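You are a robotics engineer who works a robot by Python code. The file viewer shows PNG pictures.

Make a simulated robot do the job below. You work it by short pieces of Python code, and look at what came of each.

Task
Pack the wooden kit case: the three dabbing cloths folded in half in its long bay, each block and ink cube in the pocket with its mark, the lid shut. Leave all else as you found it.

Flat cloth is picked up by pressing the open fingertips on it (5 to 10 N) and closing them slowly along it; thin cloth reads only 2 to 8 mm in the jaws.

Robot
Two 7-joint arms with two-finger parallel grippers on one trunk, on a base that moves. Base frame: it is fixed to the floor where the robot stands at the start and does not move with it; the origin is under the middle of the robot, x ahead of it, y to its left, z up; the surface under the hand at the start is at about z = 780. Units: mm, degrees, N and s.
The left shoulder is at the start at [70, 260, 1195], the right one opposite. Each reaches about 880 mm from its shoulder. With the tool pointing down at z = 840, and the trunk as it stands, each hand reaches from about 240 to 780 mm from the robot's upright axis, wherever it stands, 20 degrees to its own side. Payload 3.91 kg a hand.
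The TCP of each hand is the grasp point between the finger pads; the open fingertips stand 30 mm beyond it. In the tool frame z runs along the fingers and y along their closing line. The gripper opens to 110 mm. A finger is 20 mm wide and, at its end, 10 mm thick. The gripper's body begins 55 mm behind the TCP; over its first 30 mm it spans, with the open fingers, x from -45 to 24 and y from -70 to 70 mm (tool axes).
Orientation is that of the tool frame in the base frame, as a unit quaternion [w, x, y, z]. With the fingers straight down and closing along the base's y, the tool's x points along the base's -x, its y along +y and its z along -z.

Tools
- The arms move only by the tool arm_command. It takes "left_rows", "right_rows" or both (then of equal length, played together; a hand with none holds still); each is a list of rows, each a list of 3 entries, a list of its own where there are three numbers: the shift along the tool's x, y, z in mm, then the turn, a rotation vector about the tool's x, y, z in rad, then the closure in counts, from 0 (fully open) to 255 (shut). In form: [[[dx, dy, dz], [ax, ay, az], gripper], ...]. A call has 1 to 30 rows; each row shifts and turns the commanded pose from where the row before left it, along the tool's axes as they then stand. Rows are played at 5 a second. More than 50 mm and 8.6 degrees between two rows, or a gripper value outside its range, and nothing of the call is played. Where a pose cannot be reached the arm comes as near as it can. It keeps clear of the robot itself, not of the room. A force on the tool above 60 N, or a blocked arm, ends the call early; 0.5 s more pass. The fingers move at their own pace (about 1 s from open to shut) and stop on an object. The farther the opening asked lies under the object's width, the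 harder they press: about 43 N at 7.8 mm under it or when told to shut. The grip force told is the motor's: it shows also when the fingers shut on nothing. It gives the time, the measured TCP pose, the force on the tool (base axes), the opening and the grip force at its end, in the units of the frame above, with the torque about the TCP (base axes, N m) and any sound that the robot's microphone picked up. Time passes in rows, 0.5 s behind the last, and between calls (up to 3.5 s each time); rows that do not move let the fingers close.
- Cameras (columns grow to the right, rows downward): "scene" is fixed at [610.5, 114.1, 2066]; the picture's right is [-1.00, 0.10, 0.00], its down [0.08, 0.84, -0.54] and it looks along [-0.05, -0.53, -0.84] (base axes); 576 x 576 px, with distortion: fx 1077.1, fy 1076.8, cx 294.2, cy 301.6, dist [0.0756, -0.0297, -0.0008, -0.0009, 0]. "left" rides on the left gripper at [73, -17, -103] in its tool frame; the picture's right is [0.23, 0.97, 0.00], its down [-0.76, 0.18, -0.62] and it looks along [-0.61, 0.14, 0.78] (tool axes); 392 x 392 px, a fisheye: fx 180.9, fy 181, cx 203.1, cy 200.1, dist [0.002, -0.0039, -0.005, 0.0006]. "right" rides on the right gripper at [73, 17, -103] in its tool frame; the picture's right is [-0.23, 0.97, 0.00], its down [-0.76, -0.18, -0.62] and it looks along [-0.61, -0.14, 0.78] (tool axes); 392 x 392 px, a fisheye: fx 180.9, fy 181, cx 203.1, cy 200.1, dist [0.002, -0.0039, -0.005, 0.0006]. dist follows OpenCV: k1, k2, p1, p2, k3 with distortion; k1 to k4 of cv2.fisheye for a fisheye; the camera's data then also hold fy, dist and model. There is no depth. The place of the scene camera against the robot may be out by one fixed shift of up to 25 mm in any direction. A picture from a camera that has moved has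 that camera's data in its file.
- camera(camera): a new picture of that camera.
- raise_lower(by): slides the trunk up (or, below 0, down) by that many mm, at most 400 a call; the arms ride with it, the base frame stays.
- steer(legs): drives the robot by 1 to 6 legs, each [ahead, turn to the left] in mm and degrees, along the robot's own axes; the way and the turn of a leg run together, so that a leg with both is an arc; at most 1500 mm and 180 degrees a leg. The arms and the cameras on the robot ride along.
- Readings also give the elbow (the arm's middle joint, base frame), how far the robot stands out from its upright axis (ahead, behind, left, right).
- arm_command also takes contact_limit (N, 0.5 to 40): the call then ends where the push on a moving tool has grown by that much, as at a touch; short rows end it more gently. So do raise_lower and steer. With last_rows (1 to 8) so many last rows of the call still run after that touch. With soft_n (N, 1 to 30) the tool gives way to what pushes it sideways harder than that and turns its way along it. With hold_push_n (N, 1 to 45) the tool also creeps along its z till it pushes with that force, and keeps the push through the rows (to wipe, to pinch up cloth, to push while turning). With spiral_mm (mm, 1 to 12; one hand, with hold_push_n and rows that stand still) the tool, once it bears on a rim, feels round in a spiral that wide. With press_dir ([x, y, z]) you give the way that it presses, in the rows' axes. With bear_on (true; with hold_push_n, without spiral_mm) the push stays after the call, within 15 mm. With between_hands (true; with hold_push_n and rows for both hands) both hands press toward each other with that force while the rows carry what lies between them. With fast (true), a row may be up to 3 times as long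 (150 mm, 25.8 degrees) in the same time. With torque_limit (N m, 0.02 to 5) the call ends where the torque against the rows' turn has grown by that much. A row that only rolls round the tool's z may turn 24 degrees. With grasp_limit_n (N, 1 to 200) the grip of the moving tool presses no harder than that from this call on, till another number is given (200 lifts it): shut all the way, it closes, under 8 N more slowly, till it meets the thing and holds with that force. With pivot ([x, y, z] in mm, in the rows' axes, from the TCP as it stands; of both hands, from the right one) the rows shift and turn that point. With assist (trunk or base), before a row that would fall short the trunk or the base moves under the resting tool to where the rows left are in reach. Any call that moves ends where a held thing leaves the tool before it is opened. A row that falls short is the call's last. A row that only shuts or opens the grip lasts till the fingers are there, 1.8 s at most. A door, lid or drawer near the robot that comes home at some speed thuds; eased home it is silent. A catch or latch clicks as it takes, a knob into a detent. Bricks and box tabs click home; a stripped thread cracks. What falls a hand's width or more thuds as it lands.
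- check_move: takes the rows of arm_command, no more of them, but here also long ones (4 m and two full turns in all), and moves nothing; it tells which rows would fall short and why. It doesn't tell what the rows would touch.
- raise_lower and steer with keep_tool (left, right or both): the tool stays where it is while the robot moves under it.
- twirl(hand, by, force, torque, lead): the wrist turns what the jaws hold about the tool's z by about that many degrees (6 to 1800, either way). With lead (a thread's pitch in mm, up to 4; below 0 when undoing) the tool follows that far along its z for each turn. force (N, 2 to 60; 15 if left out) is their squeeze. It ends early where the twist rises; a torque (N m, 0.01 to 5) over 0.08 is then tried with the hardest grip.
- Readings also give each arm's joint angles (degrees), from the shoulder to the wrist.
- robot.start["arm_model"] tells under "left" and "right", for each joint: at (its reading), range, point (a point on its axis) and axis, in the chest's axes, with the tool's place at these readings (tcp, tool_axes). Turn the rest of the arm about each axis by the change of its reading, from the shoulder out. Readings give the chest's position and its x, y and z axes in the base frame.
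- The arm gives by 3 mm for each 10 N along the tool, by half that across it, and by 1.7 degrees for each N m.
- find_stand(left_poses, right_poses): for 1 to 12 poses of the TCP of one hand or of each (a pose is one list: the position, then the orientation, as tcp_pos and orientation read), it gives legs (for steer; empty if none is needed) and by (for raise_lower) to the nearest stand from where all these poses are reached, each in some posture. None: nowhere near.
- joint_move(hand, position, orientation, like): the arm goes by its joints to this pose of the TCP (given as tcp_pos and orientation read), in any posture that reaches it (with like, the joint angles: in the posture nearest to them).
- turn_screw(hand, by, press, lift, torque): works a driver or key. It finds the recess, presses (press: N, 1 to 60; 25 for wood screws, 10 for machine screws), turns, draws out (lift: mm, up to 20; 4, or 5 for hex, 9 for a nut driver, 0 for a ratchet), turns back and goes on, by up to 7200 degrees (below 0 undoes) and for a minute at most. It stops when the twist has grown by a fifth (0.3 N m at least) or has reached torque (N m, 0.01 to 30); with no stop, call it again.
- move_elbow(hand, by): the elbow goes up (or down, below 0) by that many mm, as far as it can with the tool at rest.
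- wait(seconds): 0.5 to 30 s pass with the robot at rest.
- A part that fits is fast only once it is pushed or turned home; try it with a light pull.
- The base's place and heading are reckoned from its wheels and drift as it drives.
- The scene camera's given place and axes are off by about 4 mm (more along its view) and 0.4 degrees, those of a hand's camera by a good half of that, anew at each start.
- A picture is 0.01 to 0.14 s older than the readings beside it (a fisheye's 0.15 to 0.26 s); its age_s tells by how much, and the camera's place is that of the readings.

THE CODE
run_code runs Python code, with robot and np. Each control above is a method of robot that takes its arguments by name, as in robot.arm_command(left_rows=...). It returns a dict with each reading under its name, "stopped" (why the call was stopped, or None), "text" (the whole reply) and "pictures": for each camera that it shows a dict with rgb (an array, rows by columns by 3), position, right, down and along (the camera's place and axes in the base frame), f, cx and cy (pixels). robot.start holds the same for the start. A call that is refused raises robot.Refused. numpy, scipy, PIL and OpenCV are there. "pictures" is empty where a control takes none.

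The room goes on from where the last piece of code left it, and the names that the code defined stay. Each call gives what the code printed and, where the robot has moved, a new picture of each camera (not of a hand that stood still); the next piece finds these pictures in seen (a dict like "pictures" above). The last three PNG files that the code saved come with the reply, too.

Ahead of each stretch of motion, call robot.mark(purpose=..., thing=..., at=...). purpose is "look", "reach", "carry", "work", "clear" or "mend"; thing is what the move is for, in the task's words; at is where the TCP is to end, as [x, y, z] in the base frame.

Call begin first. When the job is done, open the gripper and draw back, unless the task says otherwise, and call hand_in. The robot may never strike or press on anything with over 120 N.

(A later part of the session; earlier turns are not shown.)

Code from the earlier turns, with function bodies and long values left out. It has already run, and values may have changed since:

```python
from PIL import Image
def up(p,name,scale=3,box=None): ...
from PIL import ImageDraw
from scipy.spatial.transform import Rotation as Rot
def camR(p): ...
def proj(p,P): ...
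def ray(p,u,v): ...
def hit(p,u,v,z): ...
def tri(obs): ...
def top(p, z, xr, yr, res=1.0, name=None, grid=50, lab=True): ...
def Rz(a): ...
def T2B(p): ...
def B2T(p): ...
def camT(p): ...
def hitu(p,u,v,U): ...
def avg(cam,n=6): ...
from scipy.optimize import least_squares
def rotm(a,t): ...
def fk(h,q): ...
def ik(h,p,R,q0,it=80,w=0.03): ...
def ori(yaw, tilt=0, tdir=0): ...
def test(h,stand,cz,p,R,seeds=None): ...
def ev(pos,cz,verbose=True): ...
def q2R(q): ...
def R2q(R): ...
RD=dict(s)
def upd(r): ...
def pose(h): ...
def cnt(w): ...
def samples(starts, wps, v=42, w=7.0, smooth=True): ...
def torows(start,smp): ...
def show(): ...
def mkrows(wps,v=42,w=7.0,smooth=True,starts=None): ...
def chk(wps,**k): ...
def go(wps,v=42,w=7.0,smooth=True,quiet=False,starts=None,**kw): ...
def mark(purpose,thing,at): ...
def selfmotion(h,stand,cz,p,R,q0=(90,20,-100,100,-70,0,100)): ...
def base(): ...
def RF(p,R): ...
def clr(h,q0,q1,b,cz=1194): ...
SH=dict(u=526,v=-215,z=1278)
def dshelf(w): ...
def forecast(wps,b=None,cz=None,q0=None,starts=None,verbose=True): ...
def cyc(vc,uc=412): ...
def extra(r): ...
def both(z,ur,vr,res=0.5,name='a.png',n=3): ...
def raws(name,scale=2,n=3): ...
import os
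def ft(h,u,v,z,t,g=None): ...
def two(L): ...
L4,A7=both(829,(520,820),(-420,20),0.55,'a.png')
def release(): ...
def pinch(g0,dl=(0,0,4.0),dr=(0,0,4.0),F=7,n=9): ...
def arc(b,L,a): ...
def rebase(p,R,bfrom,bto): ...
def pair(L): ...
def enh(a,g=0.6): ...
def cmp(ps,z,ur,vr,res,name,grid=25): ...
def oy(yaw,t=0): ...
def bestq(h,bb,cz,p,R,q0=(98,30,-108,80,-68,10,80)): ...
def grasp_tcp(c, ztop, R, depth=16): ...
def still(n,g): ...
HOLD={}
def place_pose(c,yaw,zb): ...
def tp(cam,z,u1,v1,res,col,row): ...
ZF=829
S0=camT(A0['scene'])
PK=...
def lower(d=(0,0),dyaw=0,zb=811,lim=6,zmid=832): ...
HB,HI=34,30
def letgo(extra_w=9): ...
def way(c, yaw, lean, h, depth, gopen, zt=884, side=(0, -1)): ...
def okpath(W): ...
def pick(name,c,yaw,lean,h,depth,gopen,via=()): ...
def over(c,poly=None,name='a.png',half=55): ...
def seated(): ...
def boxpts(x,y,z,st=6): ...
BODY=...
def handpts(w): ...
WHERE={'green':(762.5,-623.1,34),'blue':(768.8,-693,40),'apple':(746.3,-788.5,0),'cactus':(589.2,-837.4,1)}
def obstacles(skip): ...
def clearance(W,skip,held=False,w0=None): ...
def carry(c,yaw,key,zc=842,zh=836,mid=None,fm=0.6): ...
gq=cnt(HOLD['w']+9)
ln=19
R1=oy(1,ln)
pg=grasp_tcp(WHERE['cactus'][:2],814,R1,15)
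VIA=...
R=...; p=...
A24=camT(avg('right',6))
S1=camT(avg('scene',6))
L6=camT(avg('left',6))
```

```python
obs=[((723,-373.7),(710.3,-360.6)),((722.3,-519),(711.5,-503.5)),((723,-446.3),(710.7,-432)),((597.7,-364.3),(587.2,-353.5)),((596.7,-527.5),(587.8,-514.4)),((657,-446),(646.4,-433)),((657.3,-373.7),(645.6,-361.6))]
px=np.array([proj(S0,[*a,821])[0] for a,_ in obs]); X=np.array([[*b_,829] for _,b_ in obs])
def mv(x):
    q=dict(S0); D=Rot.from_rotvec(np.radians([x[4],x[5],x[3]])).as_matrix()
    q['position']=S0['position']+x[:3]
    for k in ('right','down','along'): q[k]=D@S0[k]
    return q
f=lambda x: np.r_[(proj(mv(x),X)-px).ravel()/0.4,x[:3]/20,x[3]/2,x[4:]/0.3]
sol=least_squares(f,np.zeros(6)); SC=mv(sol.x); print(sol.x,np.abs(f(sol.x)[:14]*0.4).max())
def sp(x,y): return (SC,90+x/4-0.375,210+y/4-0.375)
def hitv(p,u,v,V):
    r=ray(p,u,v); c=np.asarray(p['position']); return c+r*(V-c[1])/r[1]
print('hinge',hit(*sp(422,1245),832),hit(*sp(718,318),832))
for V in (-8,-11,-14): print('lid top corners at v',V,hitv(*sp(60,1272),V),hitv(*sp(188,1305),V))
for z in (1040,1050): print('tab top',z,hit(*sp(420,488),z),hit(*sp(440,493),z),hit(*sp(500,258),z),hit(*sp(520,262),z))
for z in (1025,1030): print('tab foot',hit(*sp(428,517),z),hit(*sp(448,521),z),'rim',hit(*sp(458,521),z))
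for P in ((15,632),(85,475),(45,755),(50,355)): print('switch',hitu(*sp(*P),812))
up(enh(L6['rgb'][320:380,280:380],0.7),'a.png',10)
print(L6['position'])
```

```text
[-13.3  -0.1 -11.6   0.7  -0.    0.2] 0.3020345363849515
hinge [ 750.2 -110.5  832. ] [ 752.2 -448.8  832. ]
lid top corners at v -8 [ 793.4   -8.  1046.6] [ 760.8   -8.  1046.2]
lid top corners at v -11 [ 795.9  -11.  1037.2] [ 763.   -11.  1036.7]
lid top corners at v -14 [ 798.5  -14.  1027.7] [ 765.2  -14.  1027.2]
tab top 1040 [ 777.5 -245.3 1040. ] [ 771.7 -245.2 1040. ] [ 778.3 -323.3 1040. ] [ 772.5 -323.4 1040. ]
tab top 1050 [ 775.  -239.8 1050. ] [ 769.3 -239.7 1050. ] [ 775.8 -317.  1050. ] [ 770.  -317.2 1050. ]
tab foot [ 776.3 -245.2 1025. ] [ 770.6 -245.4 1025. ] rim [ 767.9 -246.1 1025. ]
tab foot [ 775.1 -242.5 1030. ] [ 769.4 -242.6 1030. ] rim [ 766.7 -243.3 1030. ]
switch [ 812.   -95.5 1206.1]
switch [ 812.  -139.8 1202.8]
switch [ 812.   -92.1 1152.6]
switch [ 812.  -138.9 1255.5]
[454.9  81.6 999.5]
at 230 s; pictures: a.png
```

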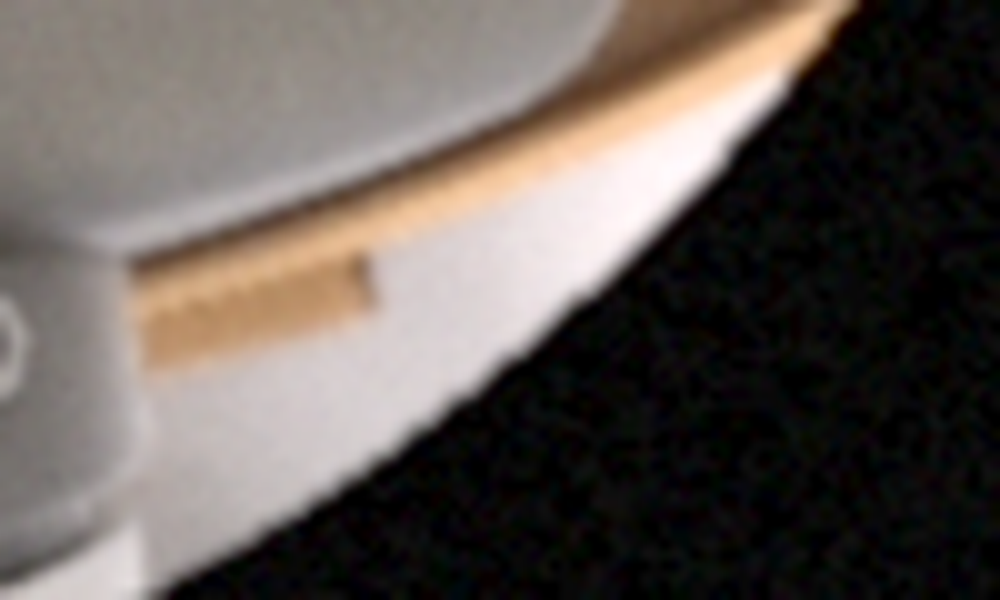

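```python
for P in ((75,3),(287,62),(305,62),(312,12),(350,15)):
    print('bracket',hitu(*sp(*P),822),hitu(*sp(*P),805))
print('shelf corner',hitu(SC,122,189,824),hitu(SC,123,198,824))
print('tab by left cam',hitv(L6,316.3,345.3,-240),hitv(L6,317.3,350.8,-240),tri([(L6,317.3,350.8),sp(430,490)]))
HG=np.array([753,831.]); RW=201.5; TB=15.5; VT=-256
def lidpt(r,n,ph):
    a=np.radians(ph); return HG+r*np.array([-np.sin(a),np.cos(a)])+n*np.array([np.cos(a),np.sin(a)])
def lidR(tau,lean): return rotm([0,-1,0],np.radians(tau))@oy(-90,lean)
def lidpose(ph,tau,lean,w,rc,nc):
    R=lidR(tau,lean); c=lidpt(rc,nc,ph)   # leading corner of the fingertips' middle
    tip=np.array([c[0],VT,c[1]])-R@np.array([10,0,0.])
    return (tip-30*R[:,2],R,cnt(w))
def lidcheck(ph,tau,w,rc,nc):
    al=np.radians(tau-ph); ax=np.array([np.cos(al),-np.sin(al)]); ey=np.array([np.sin(al),np.cos(al)])  # (r,n): back along finger, toward far finger
    c=np.array([rc,nc]); out=[]
    for sg in (1,-1):
        P=np.array([c+sg*(w/2+t)*ey+s_*ax for t in np.linspace(0,10,6) for s_ in np.linspace(0,25,26)])
        def d(b): return np.linalg.norm(np.maximum(np.maximum(np.array(b[0])-P,P-np.array(b[1])),0),axis=1).min()
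        out+= [d(((0,0),(RW,33))),d(((RW,4),(RW+TB,10))),RW+TB-(c+sg*w/2*ey)[0]]
    return np.round(out,1)
LP=[(-4,27,30,27,199.0,5.8),(4,28,29,23,200.0,5.0),(12,30,27,18,202.0,5.6),(22,33,25,14,204.5,7.3),(34,38,22,12,204.5,7.8),(48,47,19,12,204.5,8.0),(62,57,16,13,205.5,8.8),(76,66,13,14,207,9.8),(90,75,10,15,208.3,10.5)]
print('far: wall, tab, overlap | near: wall, tab, overlap')
for ph,tau,ln,w,rc,nc in LP: print(ph,lidcheck(ph,tau,w,rc,nc))
```

```text
bracket [ 822.  -201.2 1299.8] [ 805.  -171.9 1342.8]
bracket [ 822.  -299.4 1149.4] [ 805.  -264.5 1201. ]
bracket [ 822.  -309.9 1135.5] [ 805.  -274.5 1187.9]
bracket [ 822.  -319.  1145.7] [ 805.  -283.  1197.6]
bracket [ 822.  -342.4 1114.4] [ 805.  -305.1 1168.1]
shelf corner [ 824.  -236.7 1285.5] [ 824.  -235.1 1274.4]
tab by left cam [ 775.  -240.  1032.9] [ 773.8 -240.  1047.1] (array([ 773.4, -240.8, 1047.2]), [np.float64(0.8198768480126446), np.float64(0.8128509312308643)])
far: wall, tab, overlap | near: wall, tab, overlap
-4 [ 4.5  0.7 11.   5.8 13.2 25. ]
4 [ 3.2  0.2 12.3  5.5 11.2 21.7]
12 [ 3.3  0.2 12.2  3.   7.3 17.8]
22 [ 4.3  2.  11.2  1.7  3.6 13.8]
34 [ 3.4  2.9 12.1  2.4  2.2 12.9]
48 [ 2.7  4.  12.6  3.1  1.8 12.4]
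62 [ 2.6  5.3 12.1  4.6  0.7 10.9]
76 [ 2.5  6.7 11.2  6.7  0.   8.8]
90 [ 2.3  7.7 10.6  8.7  0.   6.8]
at 230 s; pictures: none, as the robot has not moved
```

```python
SH.update(v=-225,z=1274)
p0,R0_,_=lidpose(-3.6,27,30,30,199.0,8.0); g30=cnt(30)
pre=p0-38*R0_[:,2]
pr,Rr=pose('right'); gq=cnt(HOLD['w']+9)
WA={'left':[(pose('left')[0]+[8,-10,28],pose('left')[1],g30),((610,-130,1050),lidR(22,22),g30),(pre+[-45,15,8],R0_,g30),(pre,R0_,g30)],
    'right':[(pr+[0,0,30],Rr,gq),((620,-570,905),oy(10,17),cnt(60)),((500,-640,905),oy(25,14),cnt(80)),((450,-660,905),oy(30,14),cnt(80))]}
F=forecast(WA); print(chk(WA))
WL={'left':[(p0,R0_,g30)]+[lidpose(*x) for x in LP[1:]]}
F2=forecast(WL,starts={'left':(pre,R0_)},q0={'left':F['left'][-1][5]})
for x in F2['left'][::3]: print(round(x[0]),round(x[1]),round(x[2],1),x[3].round(0),x[4].round(0),x[5].round(0))
print(chk({'left':WA['left']+WL['left']}))
for p_,R_,g_ in WL['left']:
    P=np.vstack([BODY*[1,-1,1],boxpts((-26,26),(-70,70),(-85,-55),10)])@R_.T+p_; print('body umax %.0f zmin %.0f'%(P[:,0].max(),P[:,2].min()),end=' | ')
```

```text
left shelf 108 elbow [ 428.   19. 1258.] tcp [ 744. -231. 1086.] | margin 9 err 0 end q [ 114.   24. -104.   71.  -51.   23.   51.] end elbow [ 428.   19. 1258.]
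right shelf 104 elbow [ 470. -781. 1180.] tcp [ 638. -555.  903.] | margin 1 err 8 end q [106.  56. -98. 143. -79.  -3. 151.] end elbow [ 367. -924. 1179.]
every row is in reach
left shelf 90 elbow [ 413.   56. 1248.] tcp [ 676. -252. 1049.] | margin 1 err 276 end q [  99.    0. -146.  134.   -3. -107.   69.] end elbow [ 481. -119. 1153.]
104 33 0.0 [ 431.   16. 1253.] [ 747. -235. 1079.] [ 114.   23. -104.   71.  -51.   23.   51.]
90 33 0.0 [ 413.   56. 1248.] [ 676. -252. 1049.] [ 114.   30. -101.   98.  -51.    2.   64.]
145 13 0.0 [ 419.   53. 1239.] [ 578. -256.  986.] [ 112.   29. -107.  131.  -57.  -38.   85.]
179 1 276.3 [ 347. -267. 1368.] [ 524. -259.  888.] [ 141.  -22. -146.  143.   -6.  -83.  142.]
left hand would fall short: row 12, 13 (row 12: joint 3 at its end (1 is at the shoulder); short by 33.0 mm and 6.0 degrees; another posture of the arm reaches the last pose; with assist the robot looks for a place from which the rows are in reach)
body umax 806 zmin 1056 | body umax 775 zmin 1057 | body umax 743 zmin 1054 | body umax 704 zmin 1044 | body umax 655 zmin 1019 | body umax 599 zmin 974 | body umax 549 zmin 919 | body umax 511 zmin 859 | body umax 485 zmin 795 |
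at 230 s; pictures: scene
```

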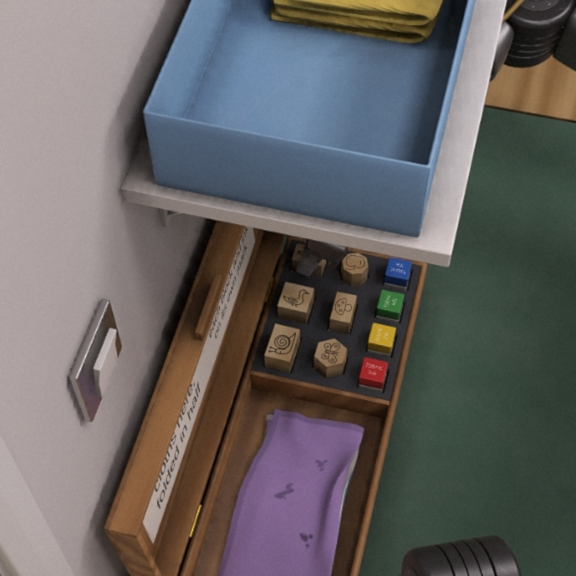

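```python
def track(W,bb,cz,h='left',q0=(114,24,-104,71,-51,23,51)):
    sm=samples({h:W[0][:2]},{h:W[1:]},v=25,w=5,smooth=False)[h]
    D=Rz(np.radians(bb[2])); o=np.array([bb[0],bb[1],cz]); q,e,m,pts=ik(h,D.T@(W[0][0]-o),D.T@W[0][1],q0,it=50); M=m;E=e;C=1e9
    for p,R,g_ in sm:
        q,e,m,pts=ik(h,D.T@(p-o),D.T@R,q,it=20,w=0.04); Wp=pts@D.T+o; M=min(M,m); E=max(E,e); C=min(C,min(dshelf(w) for w in Wp[3:]))
    return round(M),round(E),round(C),q.round(0),Wp[3].round(0)
for back,cz in ((0,1117),(0,1200),(0,1030),(70,1117)):
    for te,le in ((75,10),(75,30),(68,35),(62,40),(62,20)):
        L_=[(ph,tau if ph<30 else np.interp(ph,[22,48,90],[33,47,te]),np.interp(ph,[-4,90],[30,le]),w,rc,nc) for ph,tau,ln,w,rc,nc in LP]
        print(back,cz,te,le,track([lidpose(*x) for x in L_],arc(base(),-back,0),cz))
```

```text
0 1117 75 10 (1, 162, 87, array([  85.,   17., -128.,  133.,  -35., -106.,   68.]), array([ 465.,  -16., 1066.]))
0 1117 75 30 (6, 0, 99, array([ 15.,  38., -52., 132.,  12., -42., -52.]), array([193.,  99., 819.]))
0 1117 68 35 (7, 0, 101, array([ 29.,  46., -61., 133.,   2., -42., -28.]), array([241., 142., 878.]))
0 1117 62 40 (9, 0, 102, array([ 39.,  51., -67., 131.,  -9., -36., -10.]), array([266., 162., 921.]))
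0 1117 62 20 (4, 0, 96, array([  9.,   2.,  -4., 137., -72., -69., -16.]), array([ 193., -103.,  748.]))
0 1200 75 10 (5, 1, 92, array([  71.,   15., -123.,  120.,  -64., -110.,   92.]), array([ 446.,  -34., 1061.]))
0 1200 75 30 (13, 0, 100, array([ 14.,  39., -63., 120.,  23., -28., -55.]), array([186., 100., 901.]))
0 1200 68 35 (15, 0, 101, array([ 21.,  44., -64., 121.,  11., -30., -39.]), array([211., 126., 931.]))
0 1200 62 40 (16, 0, 102, array([ 27.,  47., -66., 121.,   1., -27., -24.]), array([233., 144., 958.]))
0 1200 62 20 (12, 0, 97, array([ 17.,  33., -63., 126.,  28., -54., -57.]), array([207.,  68., 887.]))
0 1030 75 10 (1, 229, 83, array([ 107.,   11., -143.,  143.,    4., -103.,   49.]), array([ 467.,  -49., 1116.]))
0 1030 75 30 (1, 13, 90, array([ 25.,  38., -42., 142., -14., -58., -27.]), array([248., 102., 757.]))
0 1030 68 35 (2, 0, 92, array([ 49.,  50., -65., 141., -18., -52.,   2.]), array([304., 159., 867.]))
0 1030 62 40 (4, 0, 94, array([ 60.,  53., -71., 139., -24., -41.,  16.]), array([314., 174., 912.]))
0 1030 62 20 (1, 22, 87, array([ 123.,    2., -145.,  143.,  -40.,  -77.,  111.]), array([ 434., -108., 1216.]))
70 1117 75 10 (1, 0, 75, array([  98.,    8., -142.,  123.,  -31.,  -92.,   83.]), array([ 409.,  -73., 1148.]))
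70 1117 75 30 (19, 0, 81, array([ 36.,  42., -69., 121.,  14., -38., -36.]), array([208., 117., 879.]))
70 1117 68 35 (20, 0, 83, array([ 43.,  46., -69., 121.,  -2., -35., -17.]), array([225., 136., 914.]))
70 1117 62 40 (23, 0, 85, array([ 48.,  48., -70., 119., -12., -28.,  -4.]), array([236., 146., 941.]))
70 1117 62 20 (18, 0, 79, array([ 53.,  40., -79., 125.,  -4., -62.,  -6.]), array([274., 109., 936.]))
at 230 s; pictures: none, as the robot has not moved
```

```python
A=A24; pR,RR=pose('right')
for uv in ((367,305),(61,325),(347,238),(340,204),(74,272)):
    d=RR.T@ray(A,*uv); c0=np.array([73,17,-103.]); print(uv,c0+d*(24-73)/d[0])
pr,Rr=pose('right'); gq=cnt(HOLD['w']+9)
WA={'left':[(pose('left')[0]+[4,-4,12],pose('left')[1],g30),((590,-100,960),lidR(16,16),g30),(pre+[-50,20,-82],R0_,g30),(pre+[-14,5,-78],R0_,g30)],
    'right':[(pr+[0,0,30],Rr,gq),((630,-570,900),oy(12,17),cnt(60)),((520,-650,885),oy(35,14),cnt(80)),((470,-680,875),oy(45,14),cnt(80))]}
F=forecast(WA); t=chk(WA); print(t)
P=np.vstack([BODY*[1,-1,1],handpts(30)[len(BODY):]])@R0_.T+WA['left'][-1][0]; print('max u of left hand below lid top',P[P[:,2]<1050][:,0].max())
```

```text
(367, 305) [ 24.   51.7 -98.9]
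(61, 325) [  24.   -50.1 -100.6]
(347, 238) [ 24.   55.6 -74.5]
(340, 204) [ 24.   62.3 -58.3]
(74, 272) [ 24.  -53.6 -74.6]
left shelf 137 elbow [ 431.   47. 1213.] tcp [ 730. -226. 1008.] | margin 9 err 0 end q [ 107.   28. -104.   80.  -46.   15.   52.] end elbow [ 431.   47. 1213.]
right shelf 106 elbow [ 486. -735. 1176.] tcp [ 680. -524.  898.] | margin 9 err 0 end q [ 101.   61. -101.  135.  -73.   -4.  122.] end elbow [ 346. -945. 1153.]
every row is in reach
max u of left hand below lid top 766.8143326961216
at 230 s; pictures: scene
```

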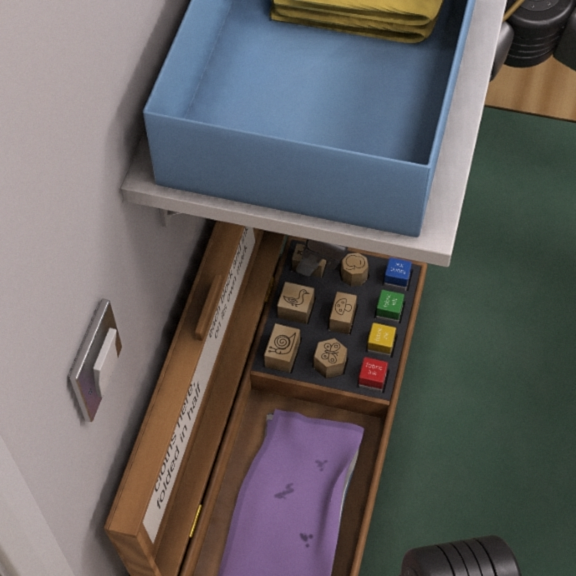

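```python
WA['left'][2]=(pre+[-80,25,-82],R0_,g30); WA['left'][3]=(pre+[-45,10,-76],R0_,g30)
t=chk(WA); print(t)
if seated() and 'every row' in t:
    r=letgo()
    mark('reach','lid',p0)
    r=go(WA,v=[22,42,42,30])
    e=B2T(RD['right_elbow'])+[0,0,80]; print('right elbow clearance after lift',dshelf(e))
    if not r['stopped'] and dshelf(e)>90:
        r=upd(robot.raise_lower(by=80))
        W={'left':[(pre,R0_,g30)]}; F=forecast(W)
        rows=mkrows(W,v=18)['left_rows']+still(2,g30); r=upd(robot.arm_command(left_rows=rows)); show(); extra(r)
L7=camT(avg('left',8)); S2=dict(SC); S2['rgb']=avg('scene',4)['rgb']
def overlay(cam,ph,name,scale=3,box=None):
    I=Image.fromarray(enh(cam['rgb'],0.75)); I=I.resize((I.width*scale,I.height*scale),Image.LANCZOS); D=ImageDraw.Draw(I)
    def ln(a,b,col):
        uv=(proj(cam,np.linspace(a,b,30))+0.5)*scale; D.line([tuple(x) for x in uv],fill=col,width=1)
    def P(r,n,v): x=lidpt(r,n,ph); return np.array([x[0],v,x[1]])
    for r_,n_ in ((RW,0),(RW,33),(0,0)): ln(P(r_,n_,-11),P(r_,n_,-547),(0,255,0))
    for r_,n_ in ((RW+TB,4),(RW+TB,10)): ln(P(r_,n_,-240.5),P(r_,n_,-318),(255,0,0))
    for v in (-240.5,-318):
        for n_ in (4,10): ln(P(RW,n_,v),P(RW+TB,n_,v),(255,0,0))
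    if box: I=I.crop([x*scale for x in box])
    I.save(name)
overlay(L7,-3.6,'a.png',6,(110,60,310,250)); up(S2,'b.png',2)
```

```text
every row is in reach
left tcp [ 699.3 -220.7 1009.8] z [ 39. -50. -77.] x [ 23.  87. -45.] w 30.7 gf 0.1 F [-0.   0.1 -0.1] elb [ 418.   73. 1222.] q [ 110.   33. -105.   91.  -45.   11.   57.]
right tcp [ 468.4 -678.6  874.7] z [ 18.  17. -97.] x [-69. -68. -25.] w 79.2 gf 0.0 F [-0.2 -0.2 -0.4] elb [ 348. -944. 1161.] q [ 104.   60. -105.  137.  -71.   -5.  123.]
t 233.3 base [  43.9 -382. ] hd 2.3 chest z 1116.6 stopped None
["left joints allow a turn about the tool's z of: [240.0, -120.0]", "right joints allow a turn about the tool's z of: [50.0, -290.0]", 'stops so far: 1']
right elbow clearance after lift 180.9701797030997
left shelf 114 elbow [ 437.   33. 1298.] tcp [ 744. -231. 1086.] | margin 40 err 0 end q [ 108.   26. -107.   76.  -43.   17.   52.] end elbow [ 437.   33. 1298.]
left tcp [ 744.  -230.7 1086.4] z [ 39. -50. -77.] x [ 23.  87. -45.] w 30.7 gf 0.2 F [ 0.1  0.  -0.2] elb [ 439.   37. 1297.] q [ 108.   27. -107.   78.  -44.   16.   52.]
right tcp [ 468.8 -679.1  954.6] z [ 18.  17. -97.] x [-68. -69. -25.] w 79.2 gf 0.1 F [-0.2 -0.2  0.2] elb [ 348. -944. 1245.] q [ 105.   60. -106.  136.  -70.   -5.  122.]
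t 236.3 base [  43.9 -381.9] hd 2.3 chest z 1197.6 stopped None
['stops so far: 1']
at 236 s; pictures: scene, right, left, a.png, b.png
```

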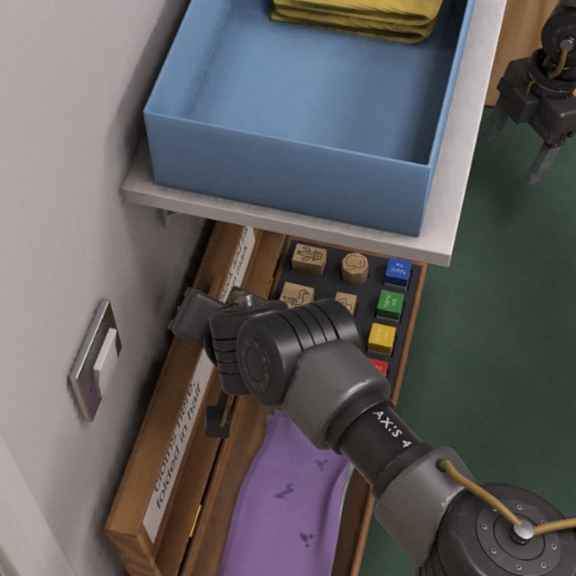

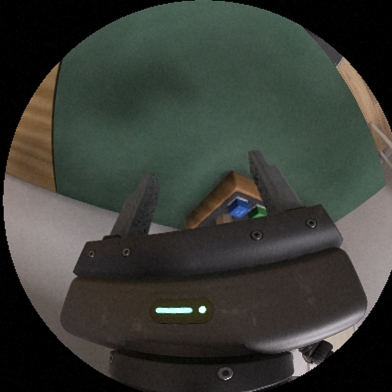

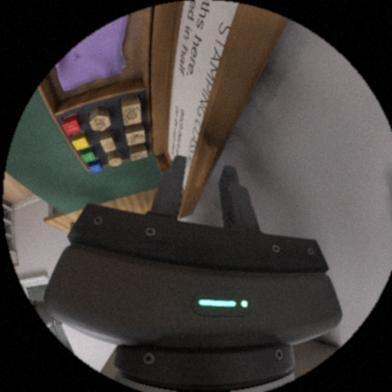

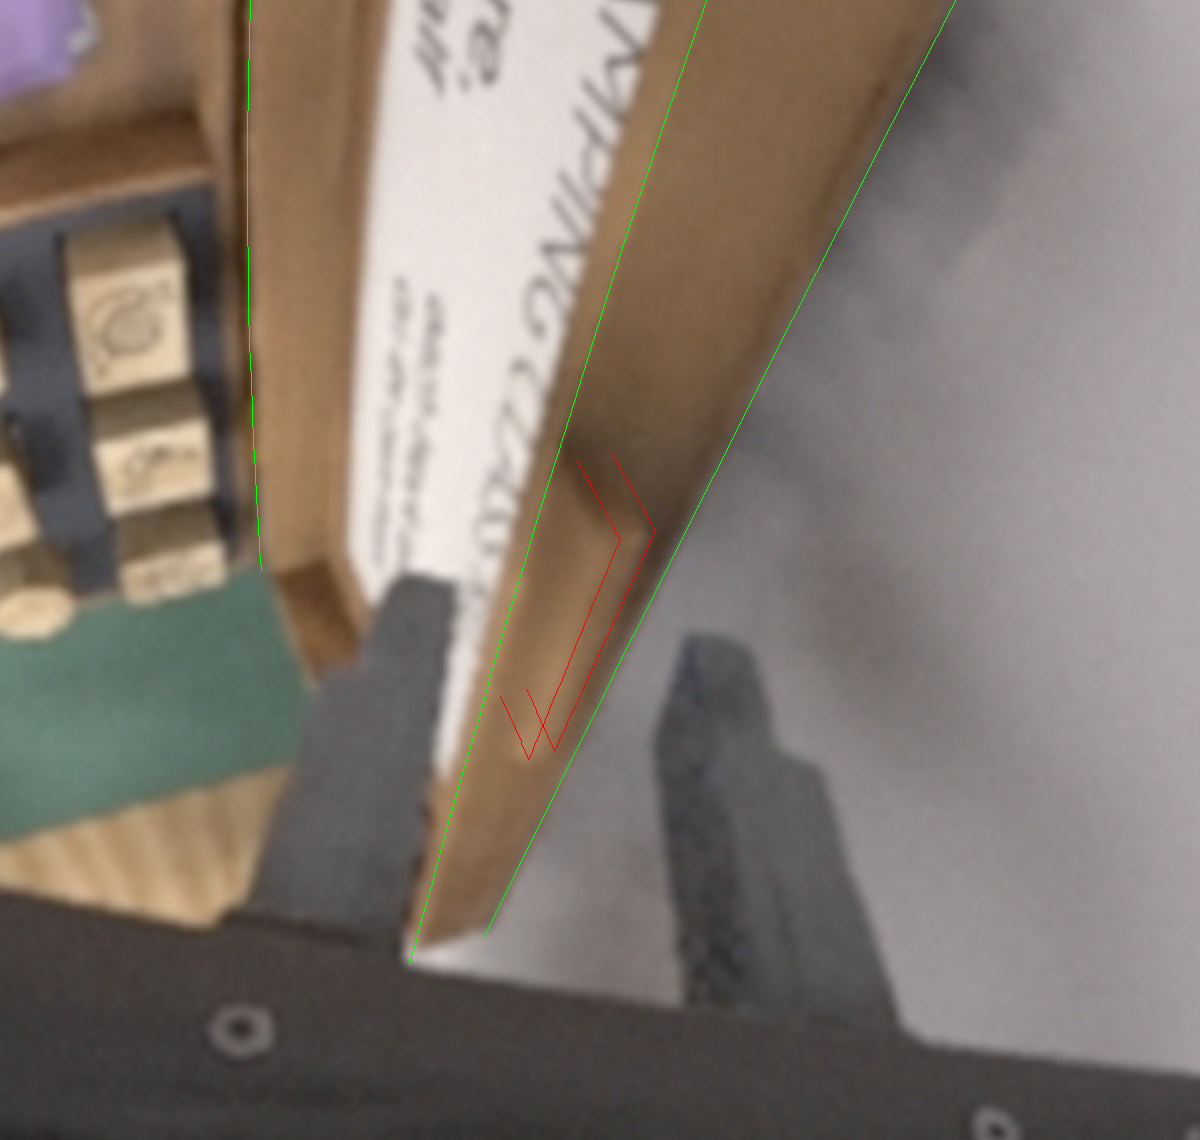

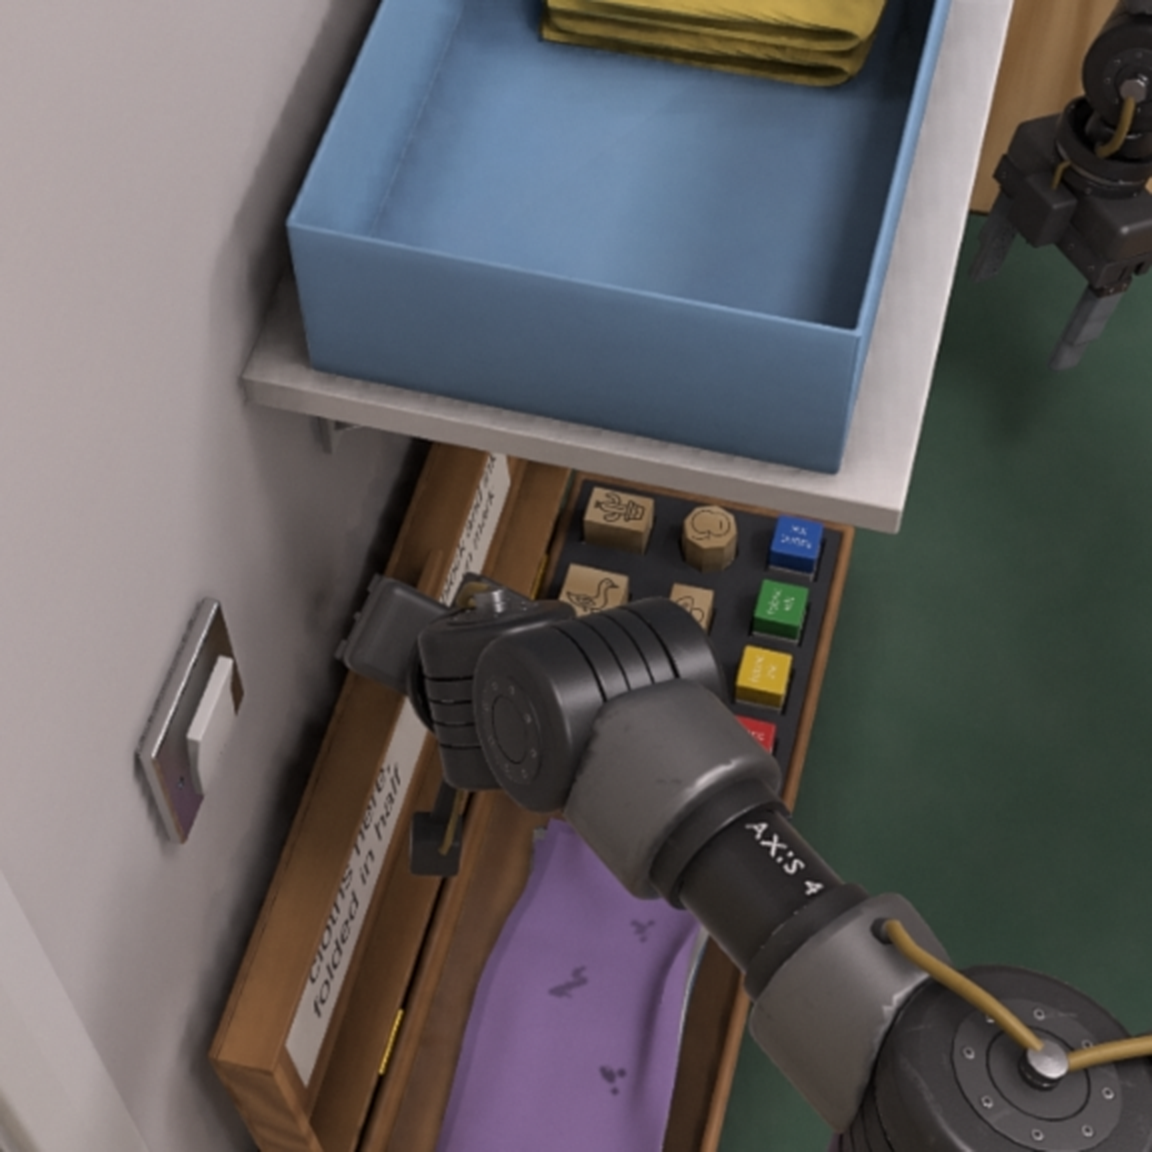

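```python
print(LP, p0, pre, g30)
print(pose('left'))
```

```text
[(-4, 27, 30, 27, 199.0, 5.8), (4, 28, 29, 23, 200.0, 5.0), (12, 30, 27, 18, 202.0, 5.6), (22, 33, 25, 14, 204.5, 7.3), (34, 38, 22, 12, 204.5, 7.8), (48, 47, 19, 12, 204.5, 8.0), (62, 57, 16, 13, 205.5, 8.8), (76, 66, 13, 14, 207, 9.8), (90, 75, 10, 15, 208.3, 10.5)] [ 759.4 -249.7 1056.7] [ 744.5 -230.7 1086. ] 185
(array([ 744. , -230.7, 1086.4]), array([[ 0.2,  0.9,  0.4],
       [ 0.9,  0. , -0.5],
       [-0.4,  0.5, -0.8]]))
at 236 s; pictures: none, as the robot has not moved
```

```python
LP2=[(-4,27,30,27,199,6.0),(4,28,30,23,200,4.5),(12,30,30,18,202,4.6),(22,33,30,14,204.5,6.3),(34,38,30,12.5,204.5,6.8),(48,47,30,12.5,204.5,7),(62,57,30,12.5,205.5,7.8),(76,66,30,12.5,207,8.8),(90,74,30,12.5,208,9.3)]
W=[(p0,R0_,g30)]+[lidpose(*a) for a in LP2]
for a,w_ in zip(LP2,W[1:]): print(a, w_[0].round(1), lidcheck(a[0],a[1],a[3],a[4],a[5]+1.0))
print(chk({'left':W}))
F=forecast({'left':W})
for x in F['left'][::3]: print(round(x[0]),round(x[1]),x[3].round(0),x[4].round(0),x[5].round(0))
cl=avg('left',4); overlay(cl,-3.6,'l.png',3)
cs=avg('scene',3); Image.fromarray(enh(cs['rgb'],0.8)).resize((1152,1152),Image.LANCZOS).save('s.png')
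```

```text
(-4, 27, 30, 27, 199, 6.0) [ 758.8 -249.7 1056.7] [ 4.5  1.7 11.   4.6 12.2 25. ]
(4, 28, 30, 23, 200, 4.5) [ 729.  -249.7 1058.2] [ 3.2  0.6 12.3  5.  10.7 21.7]
(12, 30, 30, 18, 202, 4.6) [ 700.  -249.7 1056.4] [ 3.3  0.2 12.2  3.   7.3 17.8]
(22, 33, 30, 14, 204.5, 6.3) [ 665.4 -249.7 1049. ] [ 4.3  2.  11.2  1.7  3.6 13.8]
(34, 38, 30, 12.5, 204.5, 6.8) [ 625.2 -249.7 1028.8] [ 3.4  3.2 12.1  2.5  2.4 12.9]
(48, 47, 30, 12.5, 204.5, 7) [ 583.1 -249.7  994.2] [ 2.7  4.2 12.6  3.1  2.  12.4]
(62, 57, 30, 12.5, 205.5, 7.8) [ 549.2 -249.7  951.2] [ 2.6  5.  12.   4.5  0.5 11. ]
(76, 66, 30, 12.5, 207, 8.8) [ 526.  -249.7  902.2] [ 2.7  6.  11.1  6.6  0.   8.9]
(90, 74, 30, 12.5, 208, 9.3) [ 515.2 -249.7  848.8] [ 2.   6.3 10.7  8.2  0.   7.3]
every row is in reach
left shelf 103 elbow [ 443.   27. 1284.] tcp [ 744. -245. 1064.] | margin 14 err 0 end q [  40.   42. -101.  120.   48.  -32.  -48.] end elbow [283. 119. 962.]
110 40 [ 440.   28. 1293.] [ 747. -235. 1079.] [ 107.   25. -107.   75.  -43.   16.   52.]
114 42 [ 421.   73. 1276.] [ 679. -250. 1049.] [ 105.   33. -105.   99.  -40.   -2.   58.]
195 18 [ 396.  123. 1208.] [ 580. -250.  988.] [  94.   42. -108.  126.  -26.  -39.   46.]
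416 17 [307. 133. 999.] [ 525. -250.  888.] [  48.   44. -101.  127.   38.  -43.  -37.]
at 236 s; pictures: scene, l.png, s.png
```

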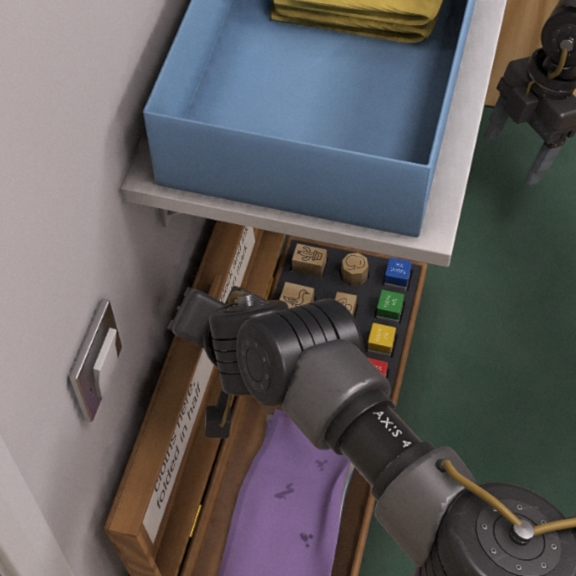

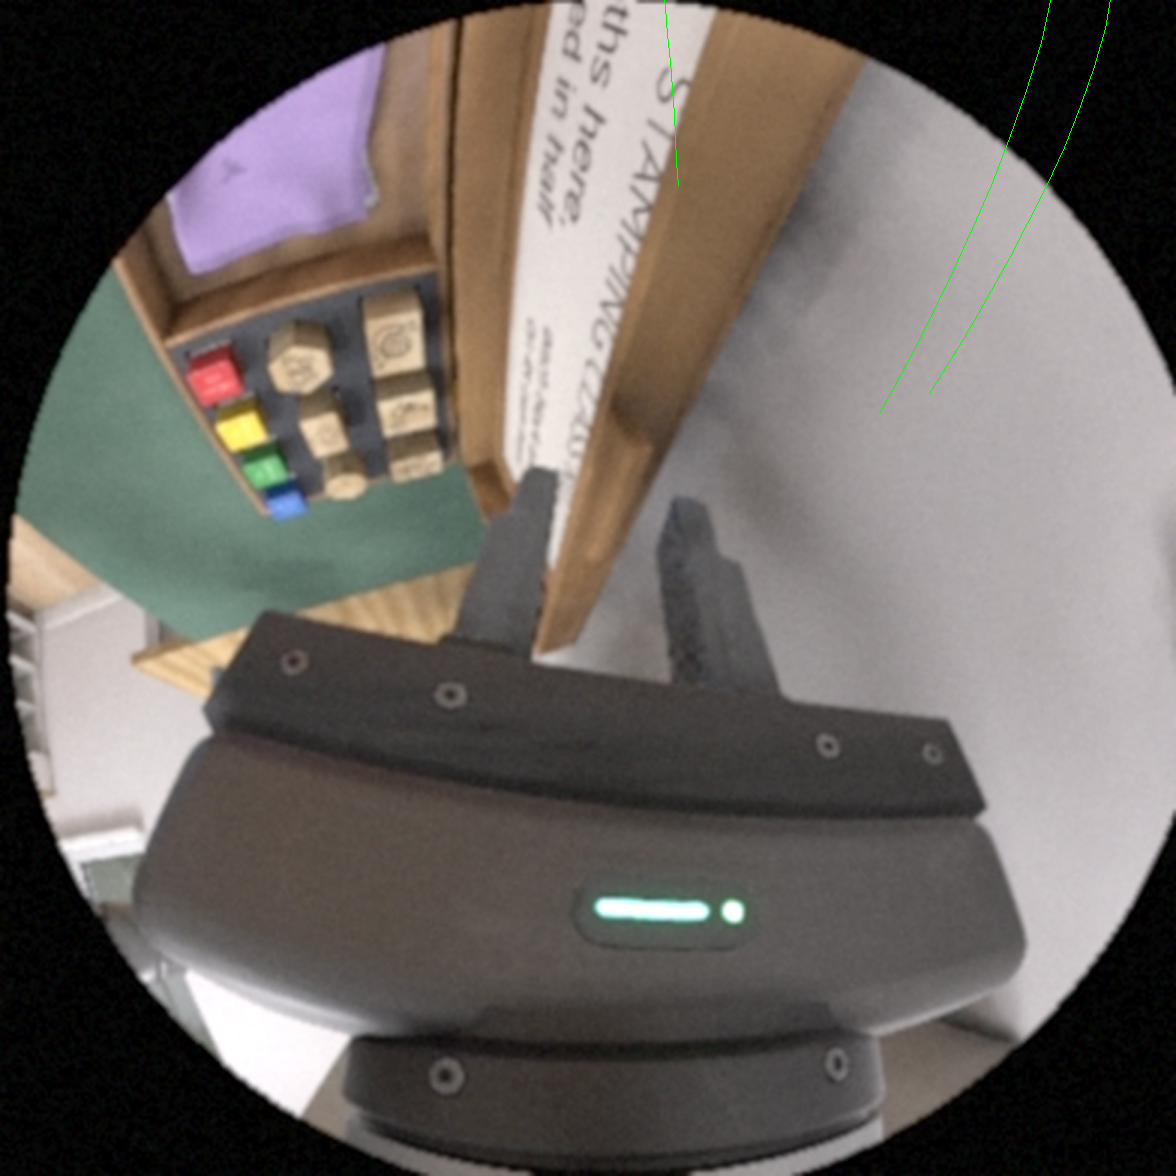

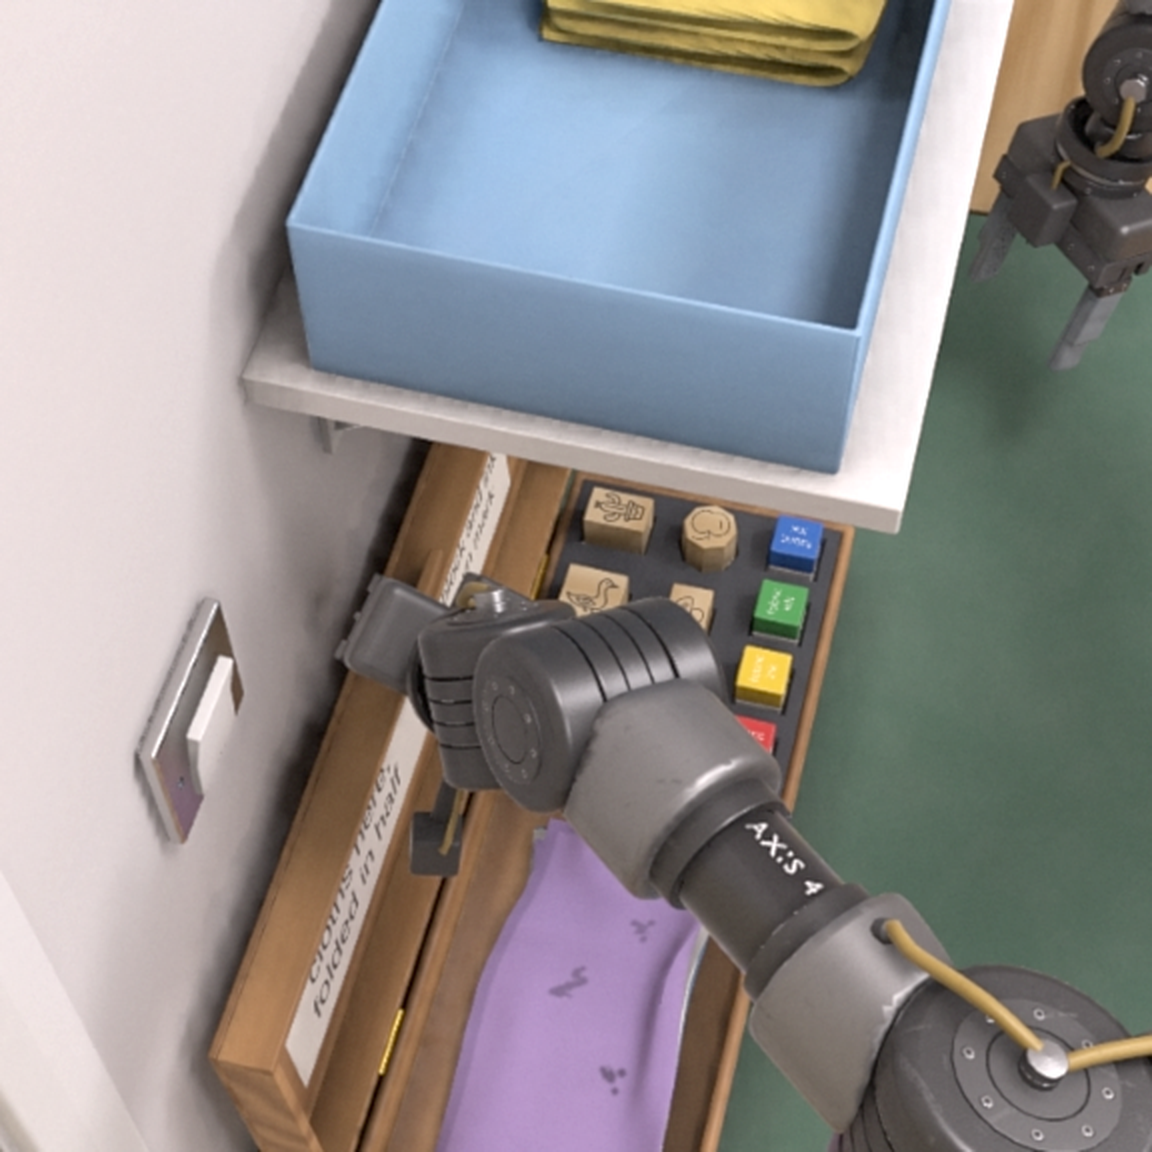

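```python
c=camT(cl); overlay(c,-3.6,'l.png',6,box=(130,80,290,240))
for x in F['left']: print(round(x[0]),round(x[1]),x[3].round(0),x[4].round(0),x[5].round(0))
```

```text
110 40 [ 440.   28. 1293.] [ 747. -235. 1079.] [ 107.   25. -107.   75.  -43.   16.   52.]
103 40 [ 443.   27. 1284.] [ 744. -245. 1064.] [ 106.   25. -107.   77.  -42.   14.   52.]
106 41 [ 435.   46. 1280.] [ 718. -250. 1056.] [ 105.   28. -106.   86.  -41.    7.   55.]
114 42 [ 421.   73. 1276.] [ 679. -250. 1049.] [ 105.   33. -105.   99.  -40.   -2.   58.]
126 34 [ 410.   94. 1265.] [ 642. -250. 1035.] [ 104.   36. -106.  110.  -38.  -13.   59.]
152 24 [ 403.  110. 1244.] [ 609. -250. 1014.] [ 100.   39. -107.  120.  -34.  -26.   56.]
195 18 [ 396.  123. 1208.] [ 580. -250.  988.] [  94.   42. -108.  126.  -26.  -39.   46.]
261 14 [ 378.  138. 1146.] [ 557. -250.  958.] [  82.   45. -107.  130.   -9.  -49.   24.]
346 14 [ 342.  144. 1062.] [ 538. -250.  925.] [  63.   46. -103.  130.   18.  -51.  -12.]
416 17 [307. 133. 999.] [ 525. -250.  888.] [  48.   44. -101.  127.   38.  -43.  -37.]
458 22 [288. 122. 970.] [ 517. -250.  859.] [  42.   43. -101.  122.   46.  -34.  -46.]
471 24 [283. 119. 962.] [ 515. -250.  849.] [  40.   42. -101.  120.   48.  -32.  -48.]
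at 236 s; pictures: l.png
```

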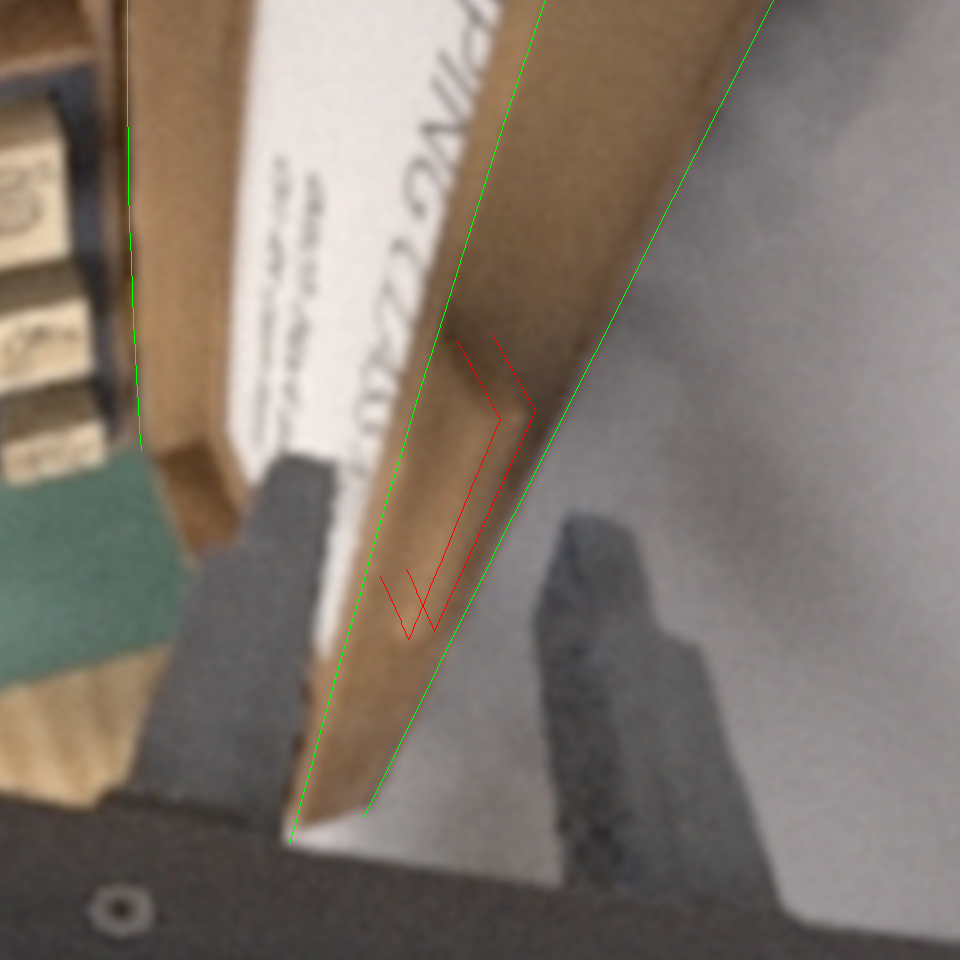

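```python
mark('reach','lid of the kit case',p0)
r=go({'left':[(p0,R0_,g30)]},v=14,smooth=False,contact_limit=6)
print(r['stopped'])
cl=camT(avg('left',4)); overlay(cl,-3.6,'l.png',6,box=(130,80,290,240))
```

```text
left tcp [ 759.6 -249.4 1056.3] z [ 39. -50. -77.] x [ 23.  87. -45.] w 30.7 gf 0.0 F [ 0.  -0.1 -0.1] elb [ 453.   15. 1278.] q [ 104.   23. -107.   73.  -42.   15.   51.]
right tcp [ 468.9 -679.2  954.5] z [ 18.  17. -97.] x [-68. -69. -25.] w 79.2 gf 0.1 F [-0.1 -0.3  0.2] elb [ 348. -944. 1245.] q [ 105.   60. -106.  136.  -70.   -5.  122.]
t 238.3 base [  44. -382.] hd 2.3 chest z 1197.6 stopped None
["left joints allow a turn about the tool's z of: [240.0, -140.0]", 'stops so far: 1']
None
at 238 s; pictures: scene, left, l.png
```

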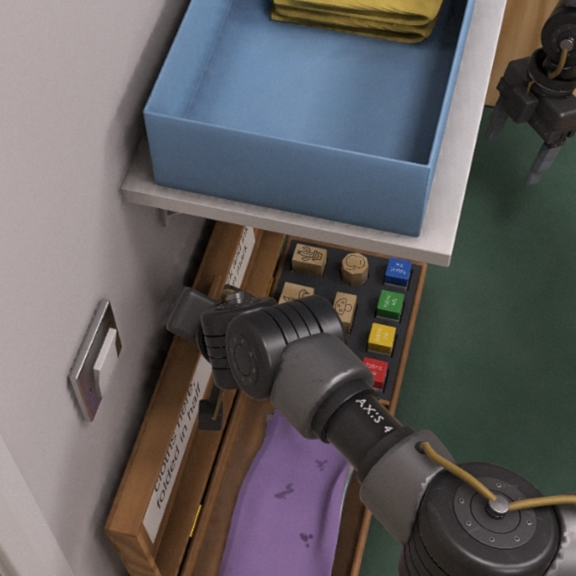

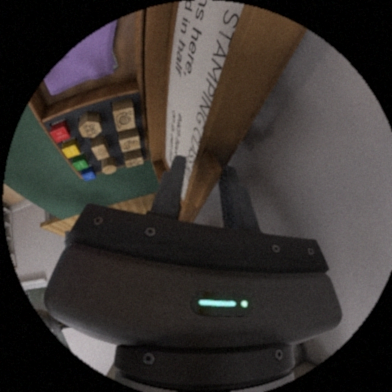

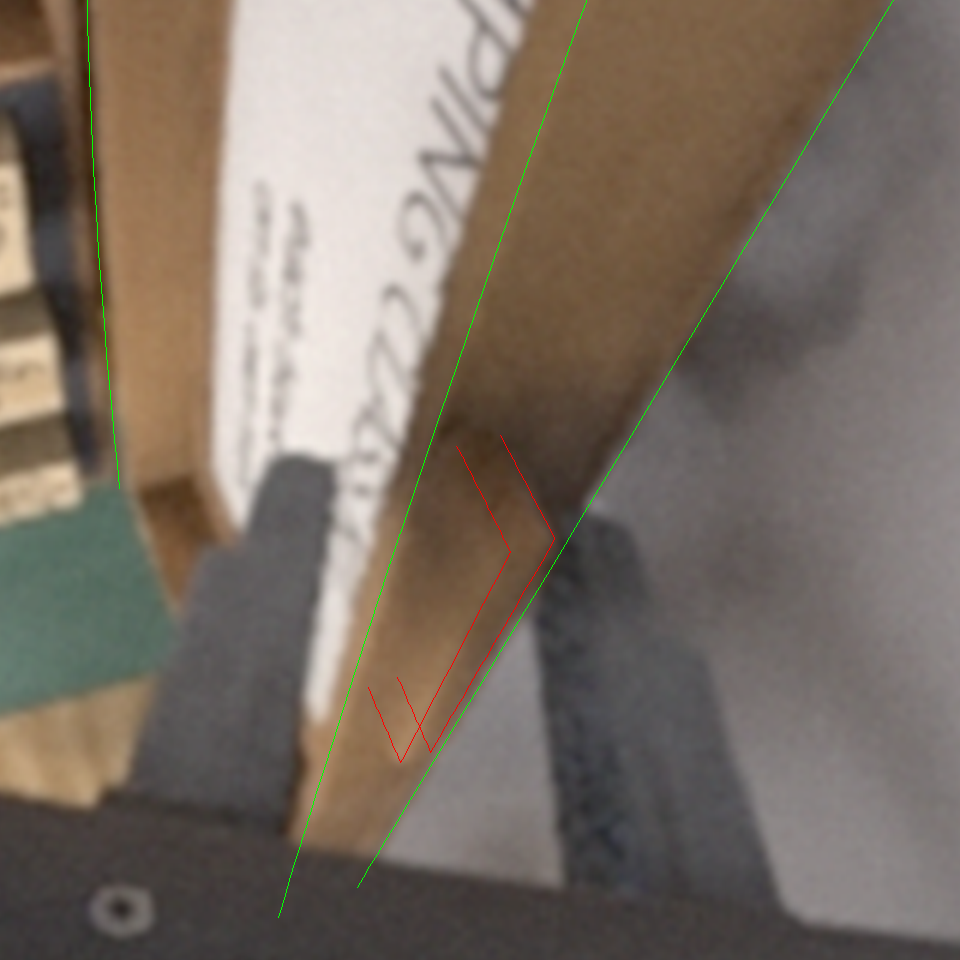

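```python
LP2=[(-4,27,30,27,199,5.0),(4,28,30,23,200,4.2),(12,30,30,18,202,4.4),(22,33,30,13,204.8,6.0),(34,38,30,13,205,6.6),(48,47,30,13,205,7),(62,57,30,13,205.8,7.8),(76,66,30,13,207,8.8),(90,74,30,13,208,9.3)]
A=np.array(LP2,float)
def lp(ph,dn=0,dr=0):
    a=[np.interp(ph,A[:,0],A[:,k]) for k in range(6)]
    wsteps=27 if ph<=1 else 23 if ph<=8 else 18 if ph<=17 else 13
    return lidpose(ph,a[1],30,wsteps,a[4]+dr,a[5]+dn)
W=[lp(x) for x in (-3,0,4,8,12,17,22,28,34)]
mark('work','lid of the kit case',lp(90)[0])
r=go({'left':W+[W[-1]]},v=[6,8,10,11,12,13,13,13,12,10],w=3)
cl=camT(avg('left',4)); overlay(cl,34,'l.png',6,box=(130,80,290,240))
```

```text
left tcp [ 624.4 -249.5 1029.3] z [ 53. -50. -68.] x [ 31.  87. -39.] w 13.2 gf 0.0 F [-0.6 -0.  -1.1] elb [ 408.  102. 1263.] q [ 104.   38. -107.  116.  -37.  -18.   60.]
right tcp [ 468.9 -679.1  954.6] z [ 18.  17. -97.] x [-68. -69. -25.] w 79.2 gf 0.1 F [-0.3 -0.1  0. ] elb [ 347. -944. 1244.] q [ 105.   60. -106.  136.  -70.   -5.  122.]
t 241.8 base [  43.9 -381.9] hd 2.3 chest z 1196.5 stopped None
["left joints allow a turn about the tool's z of: [240.0, -110.0]", 'stops so far: 1']
at 242 s; pictures: scene, left, l.png
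```

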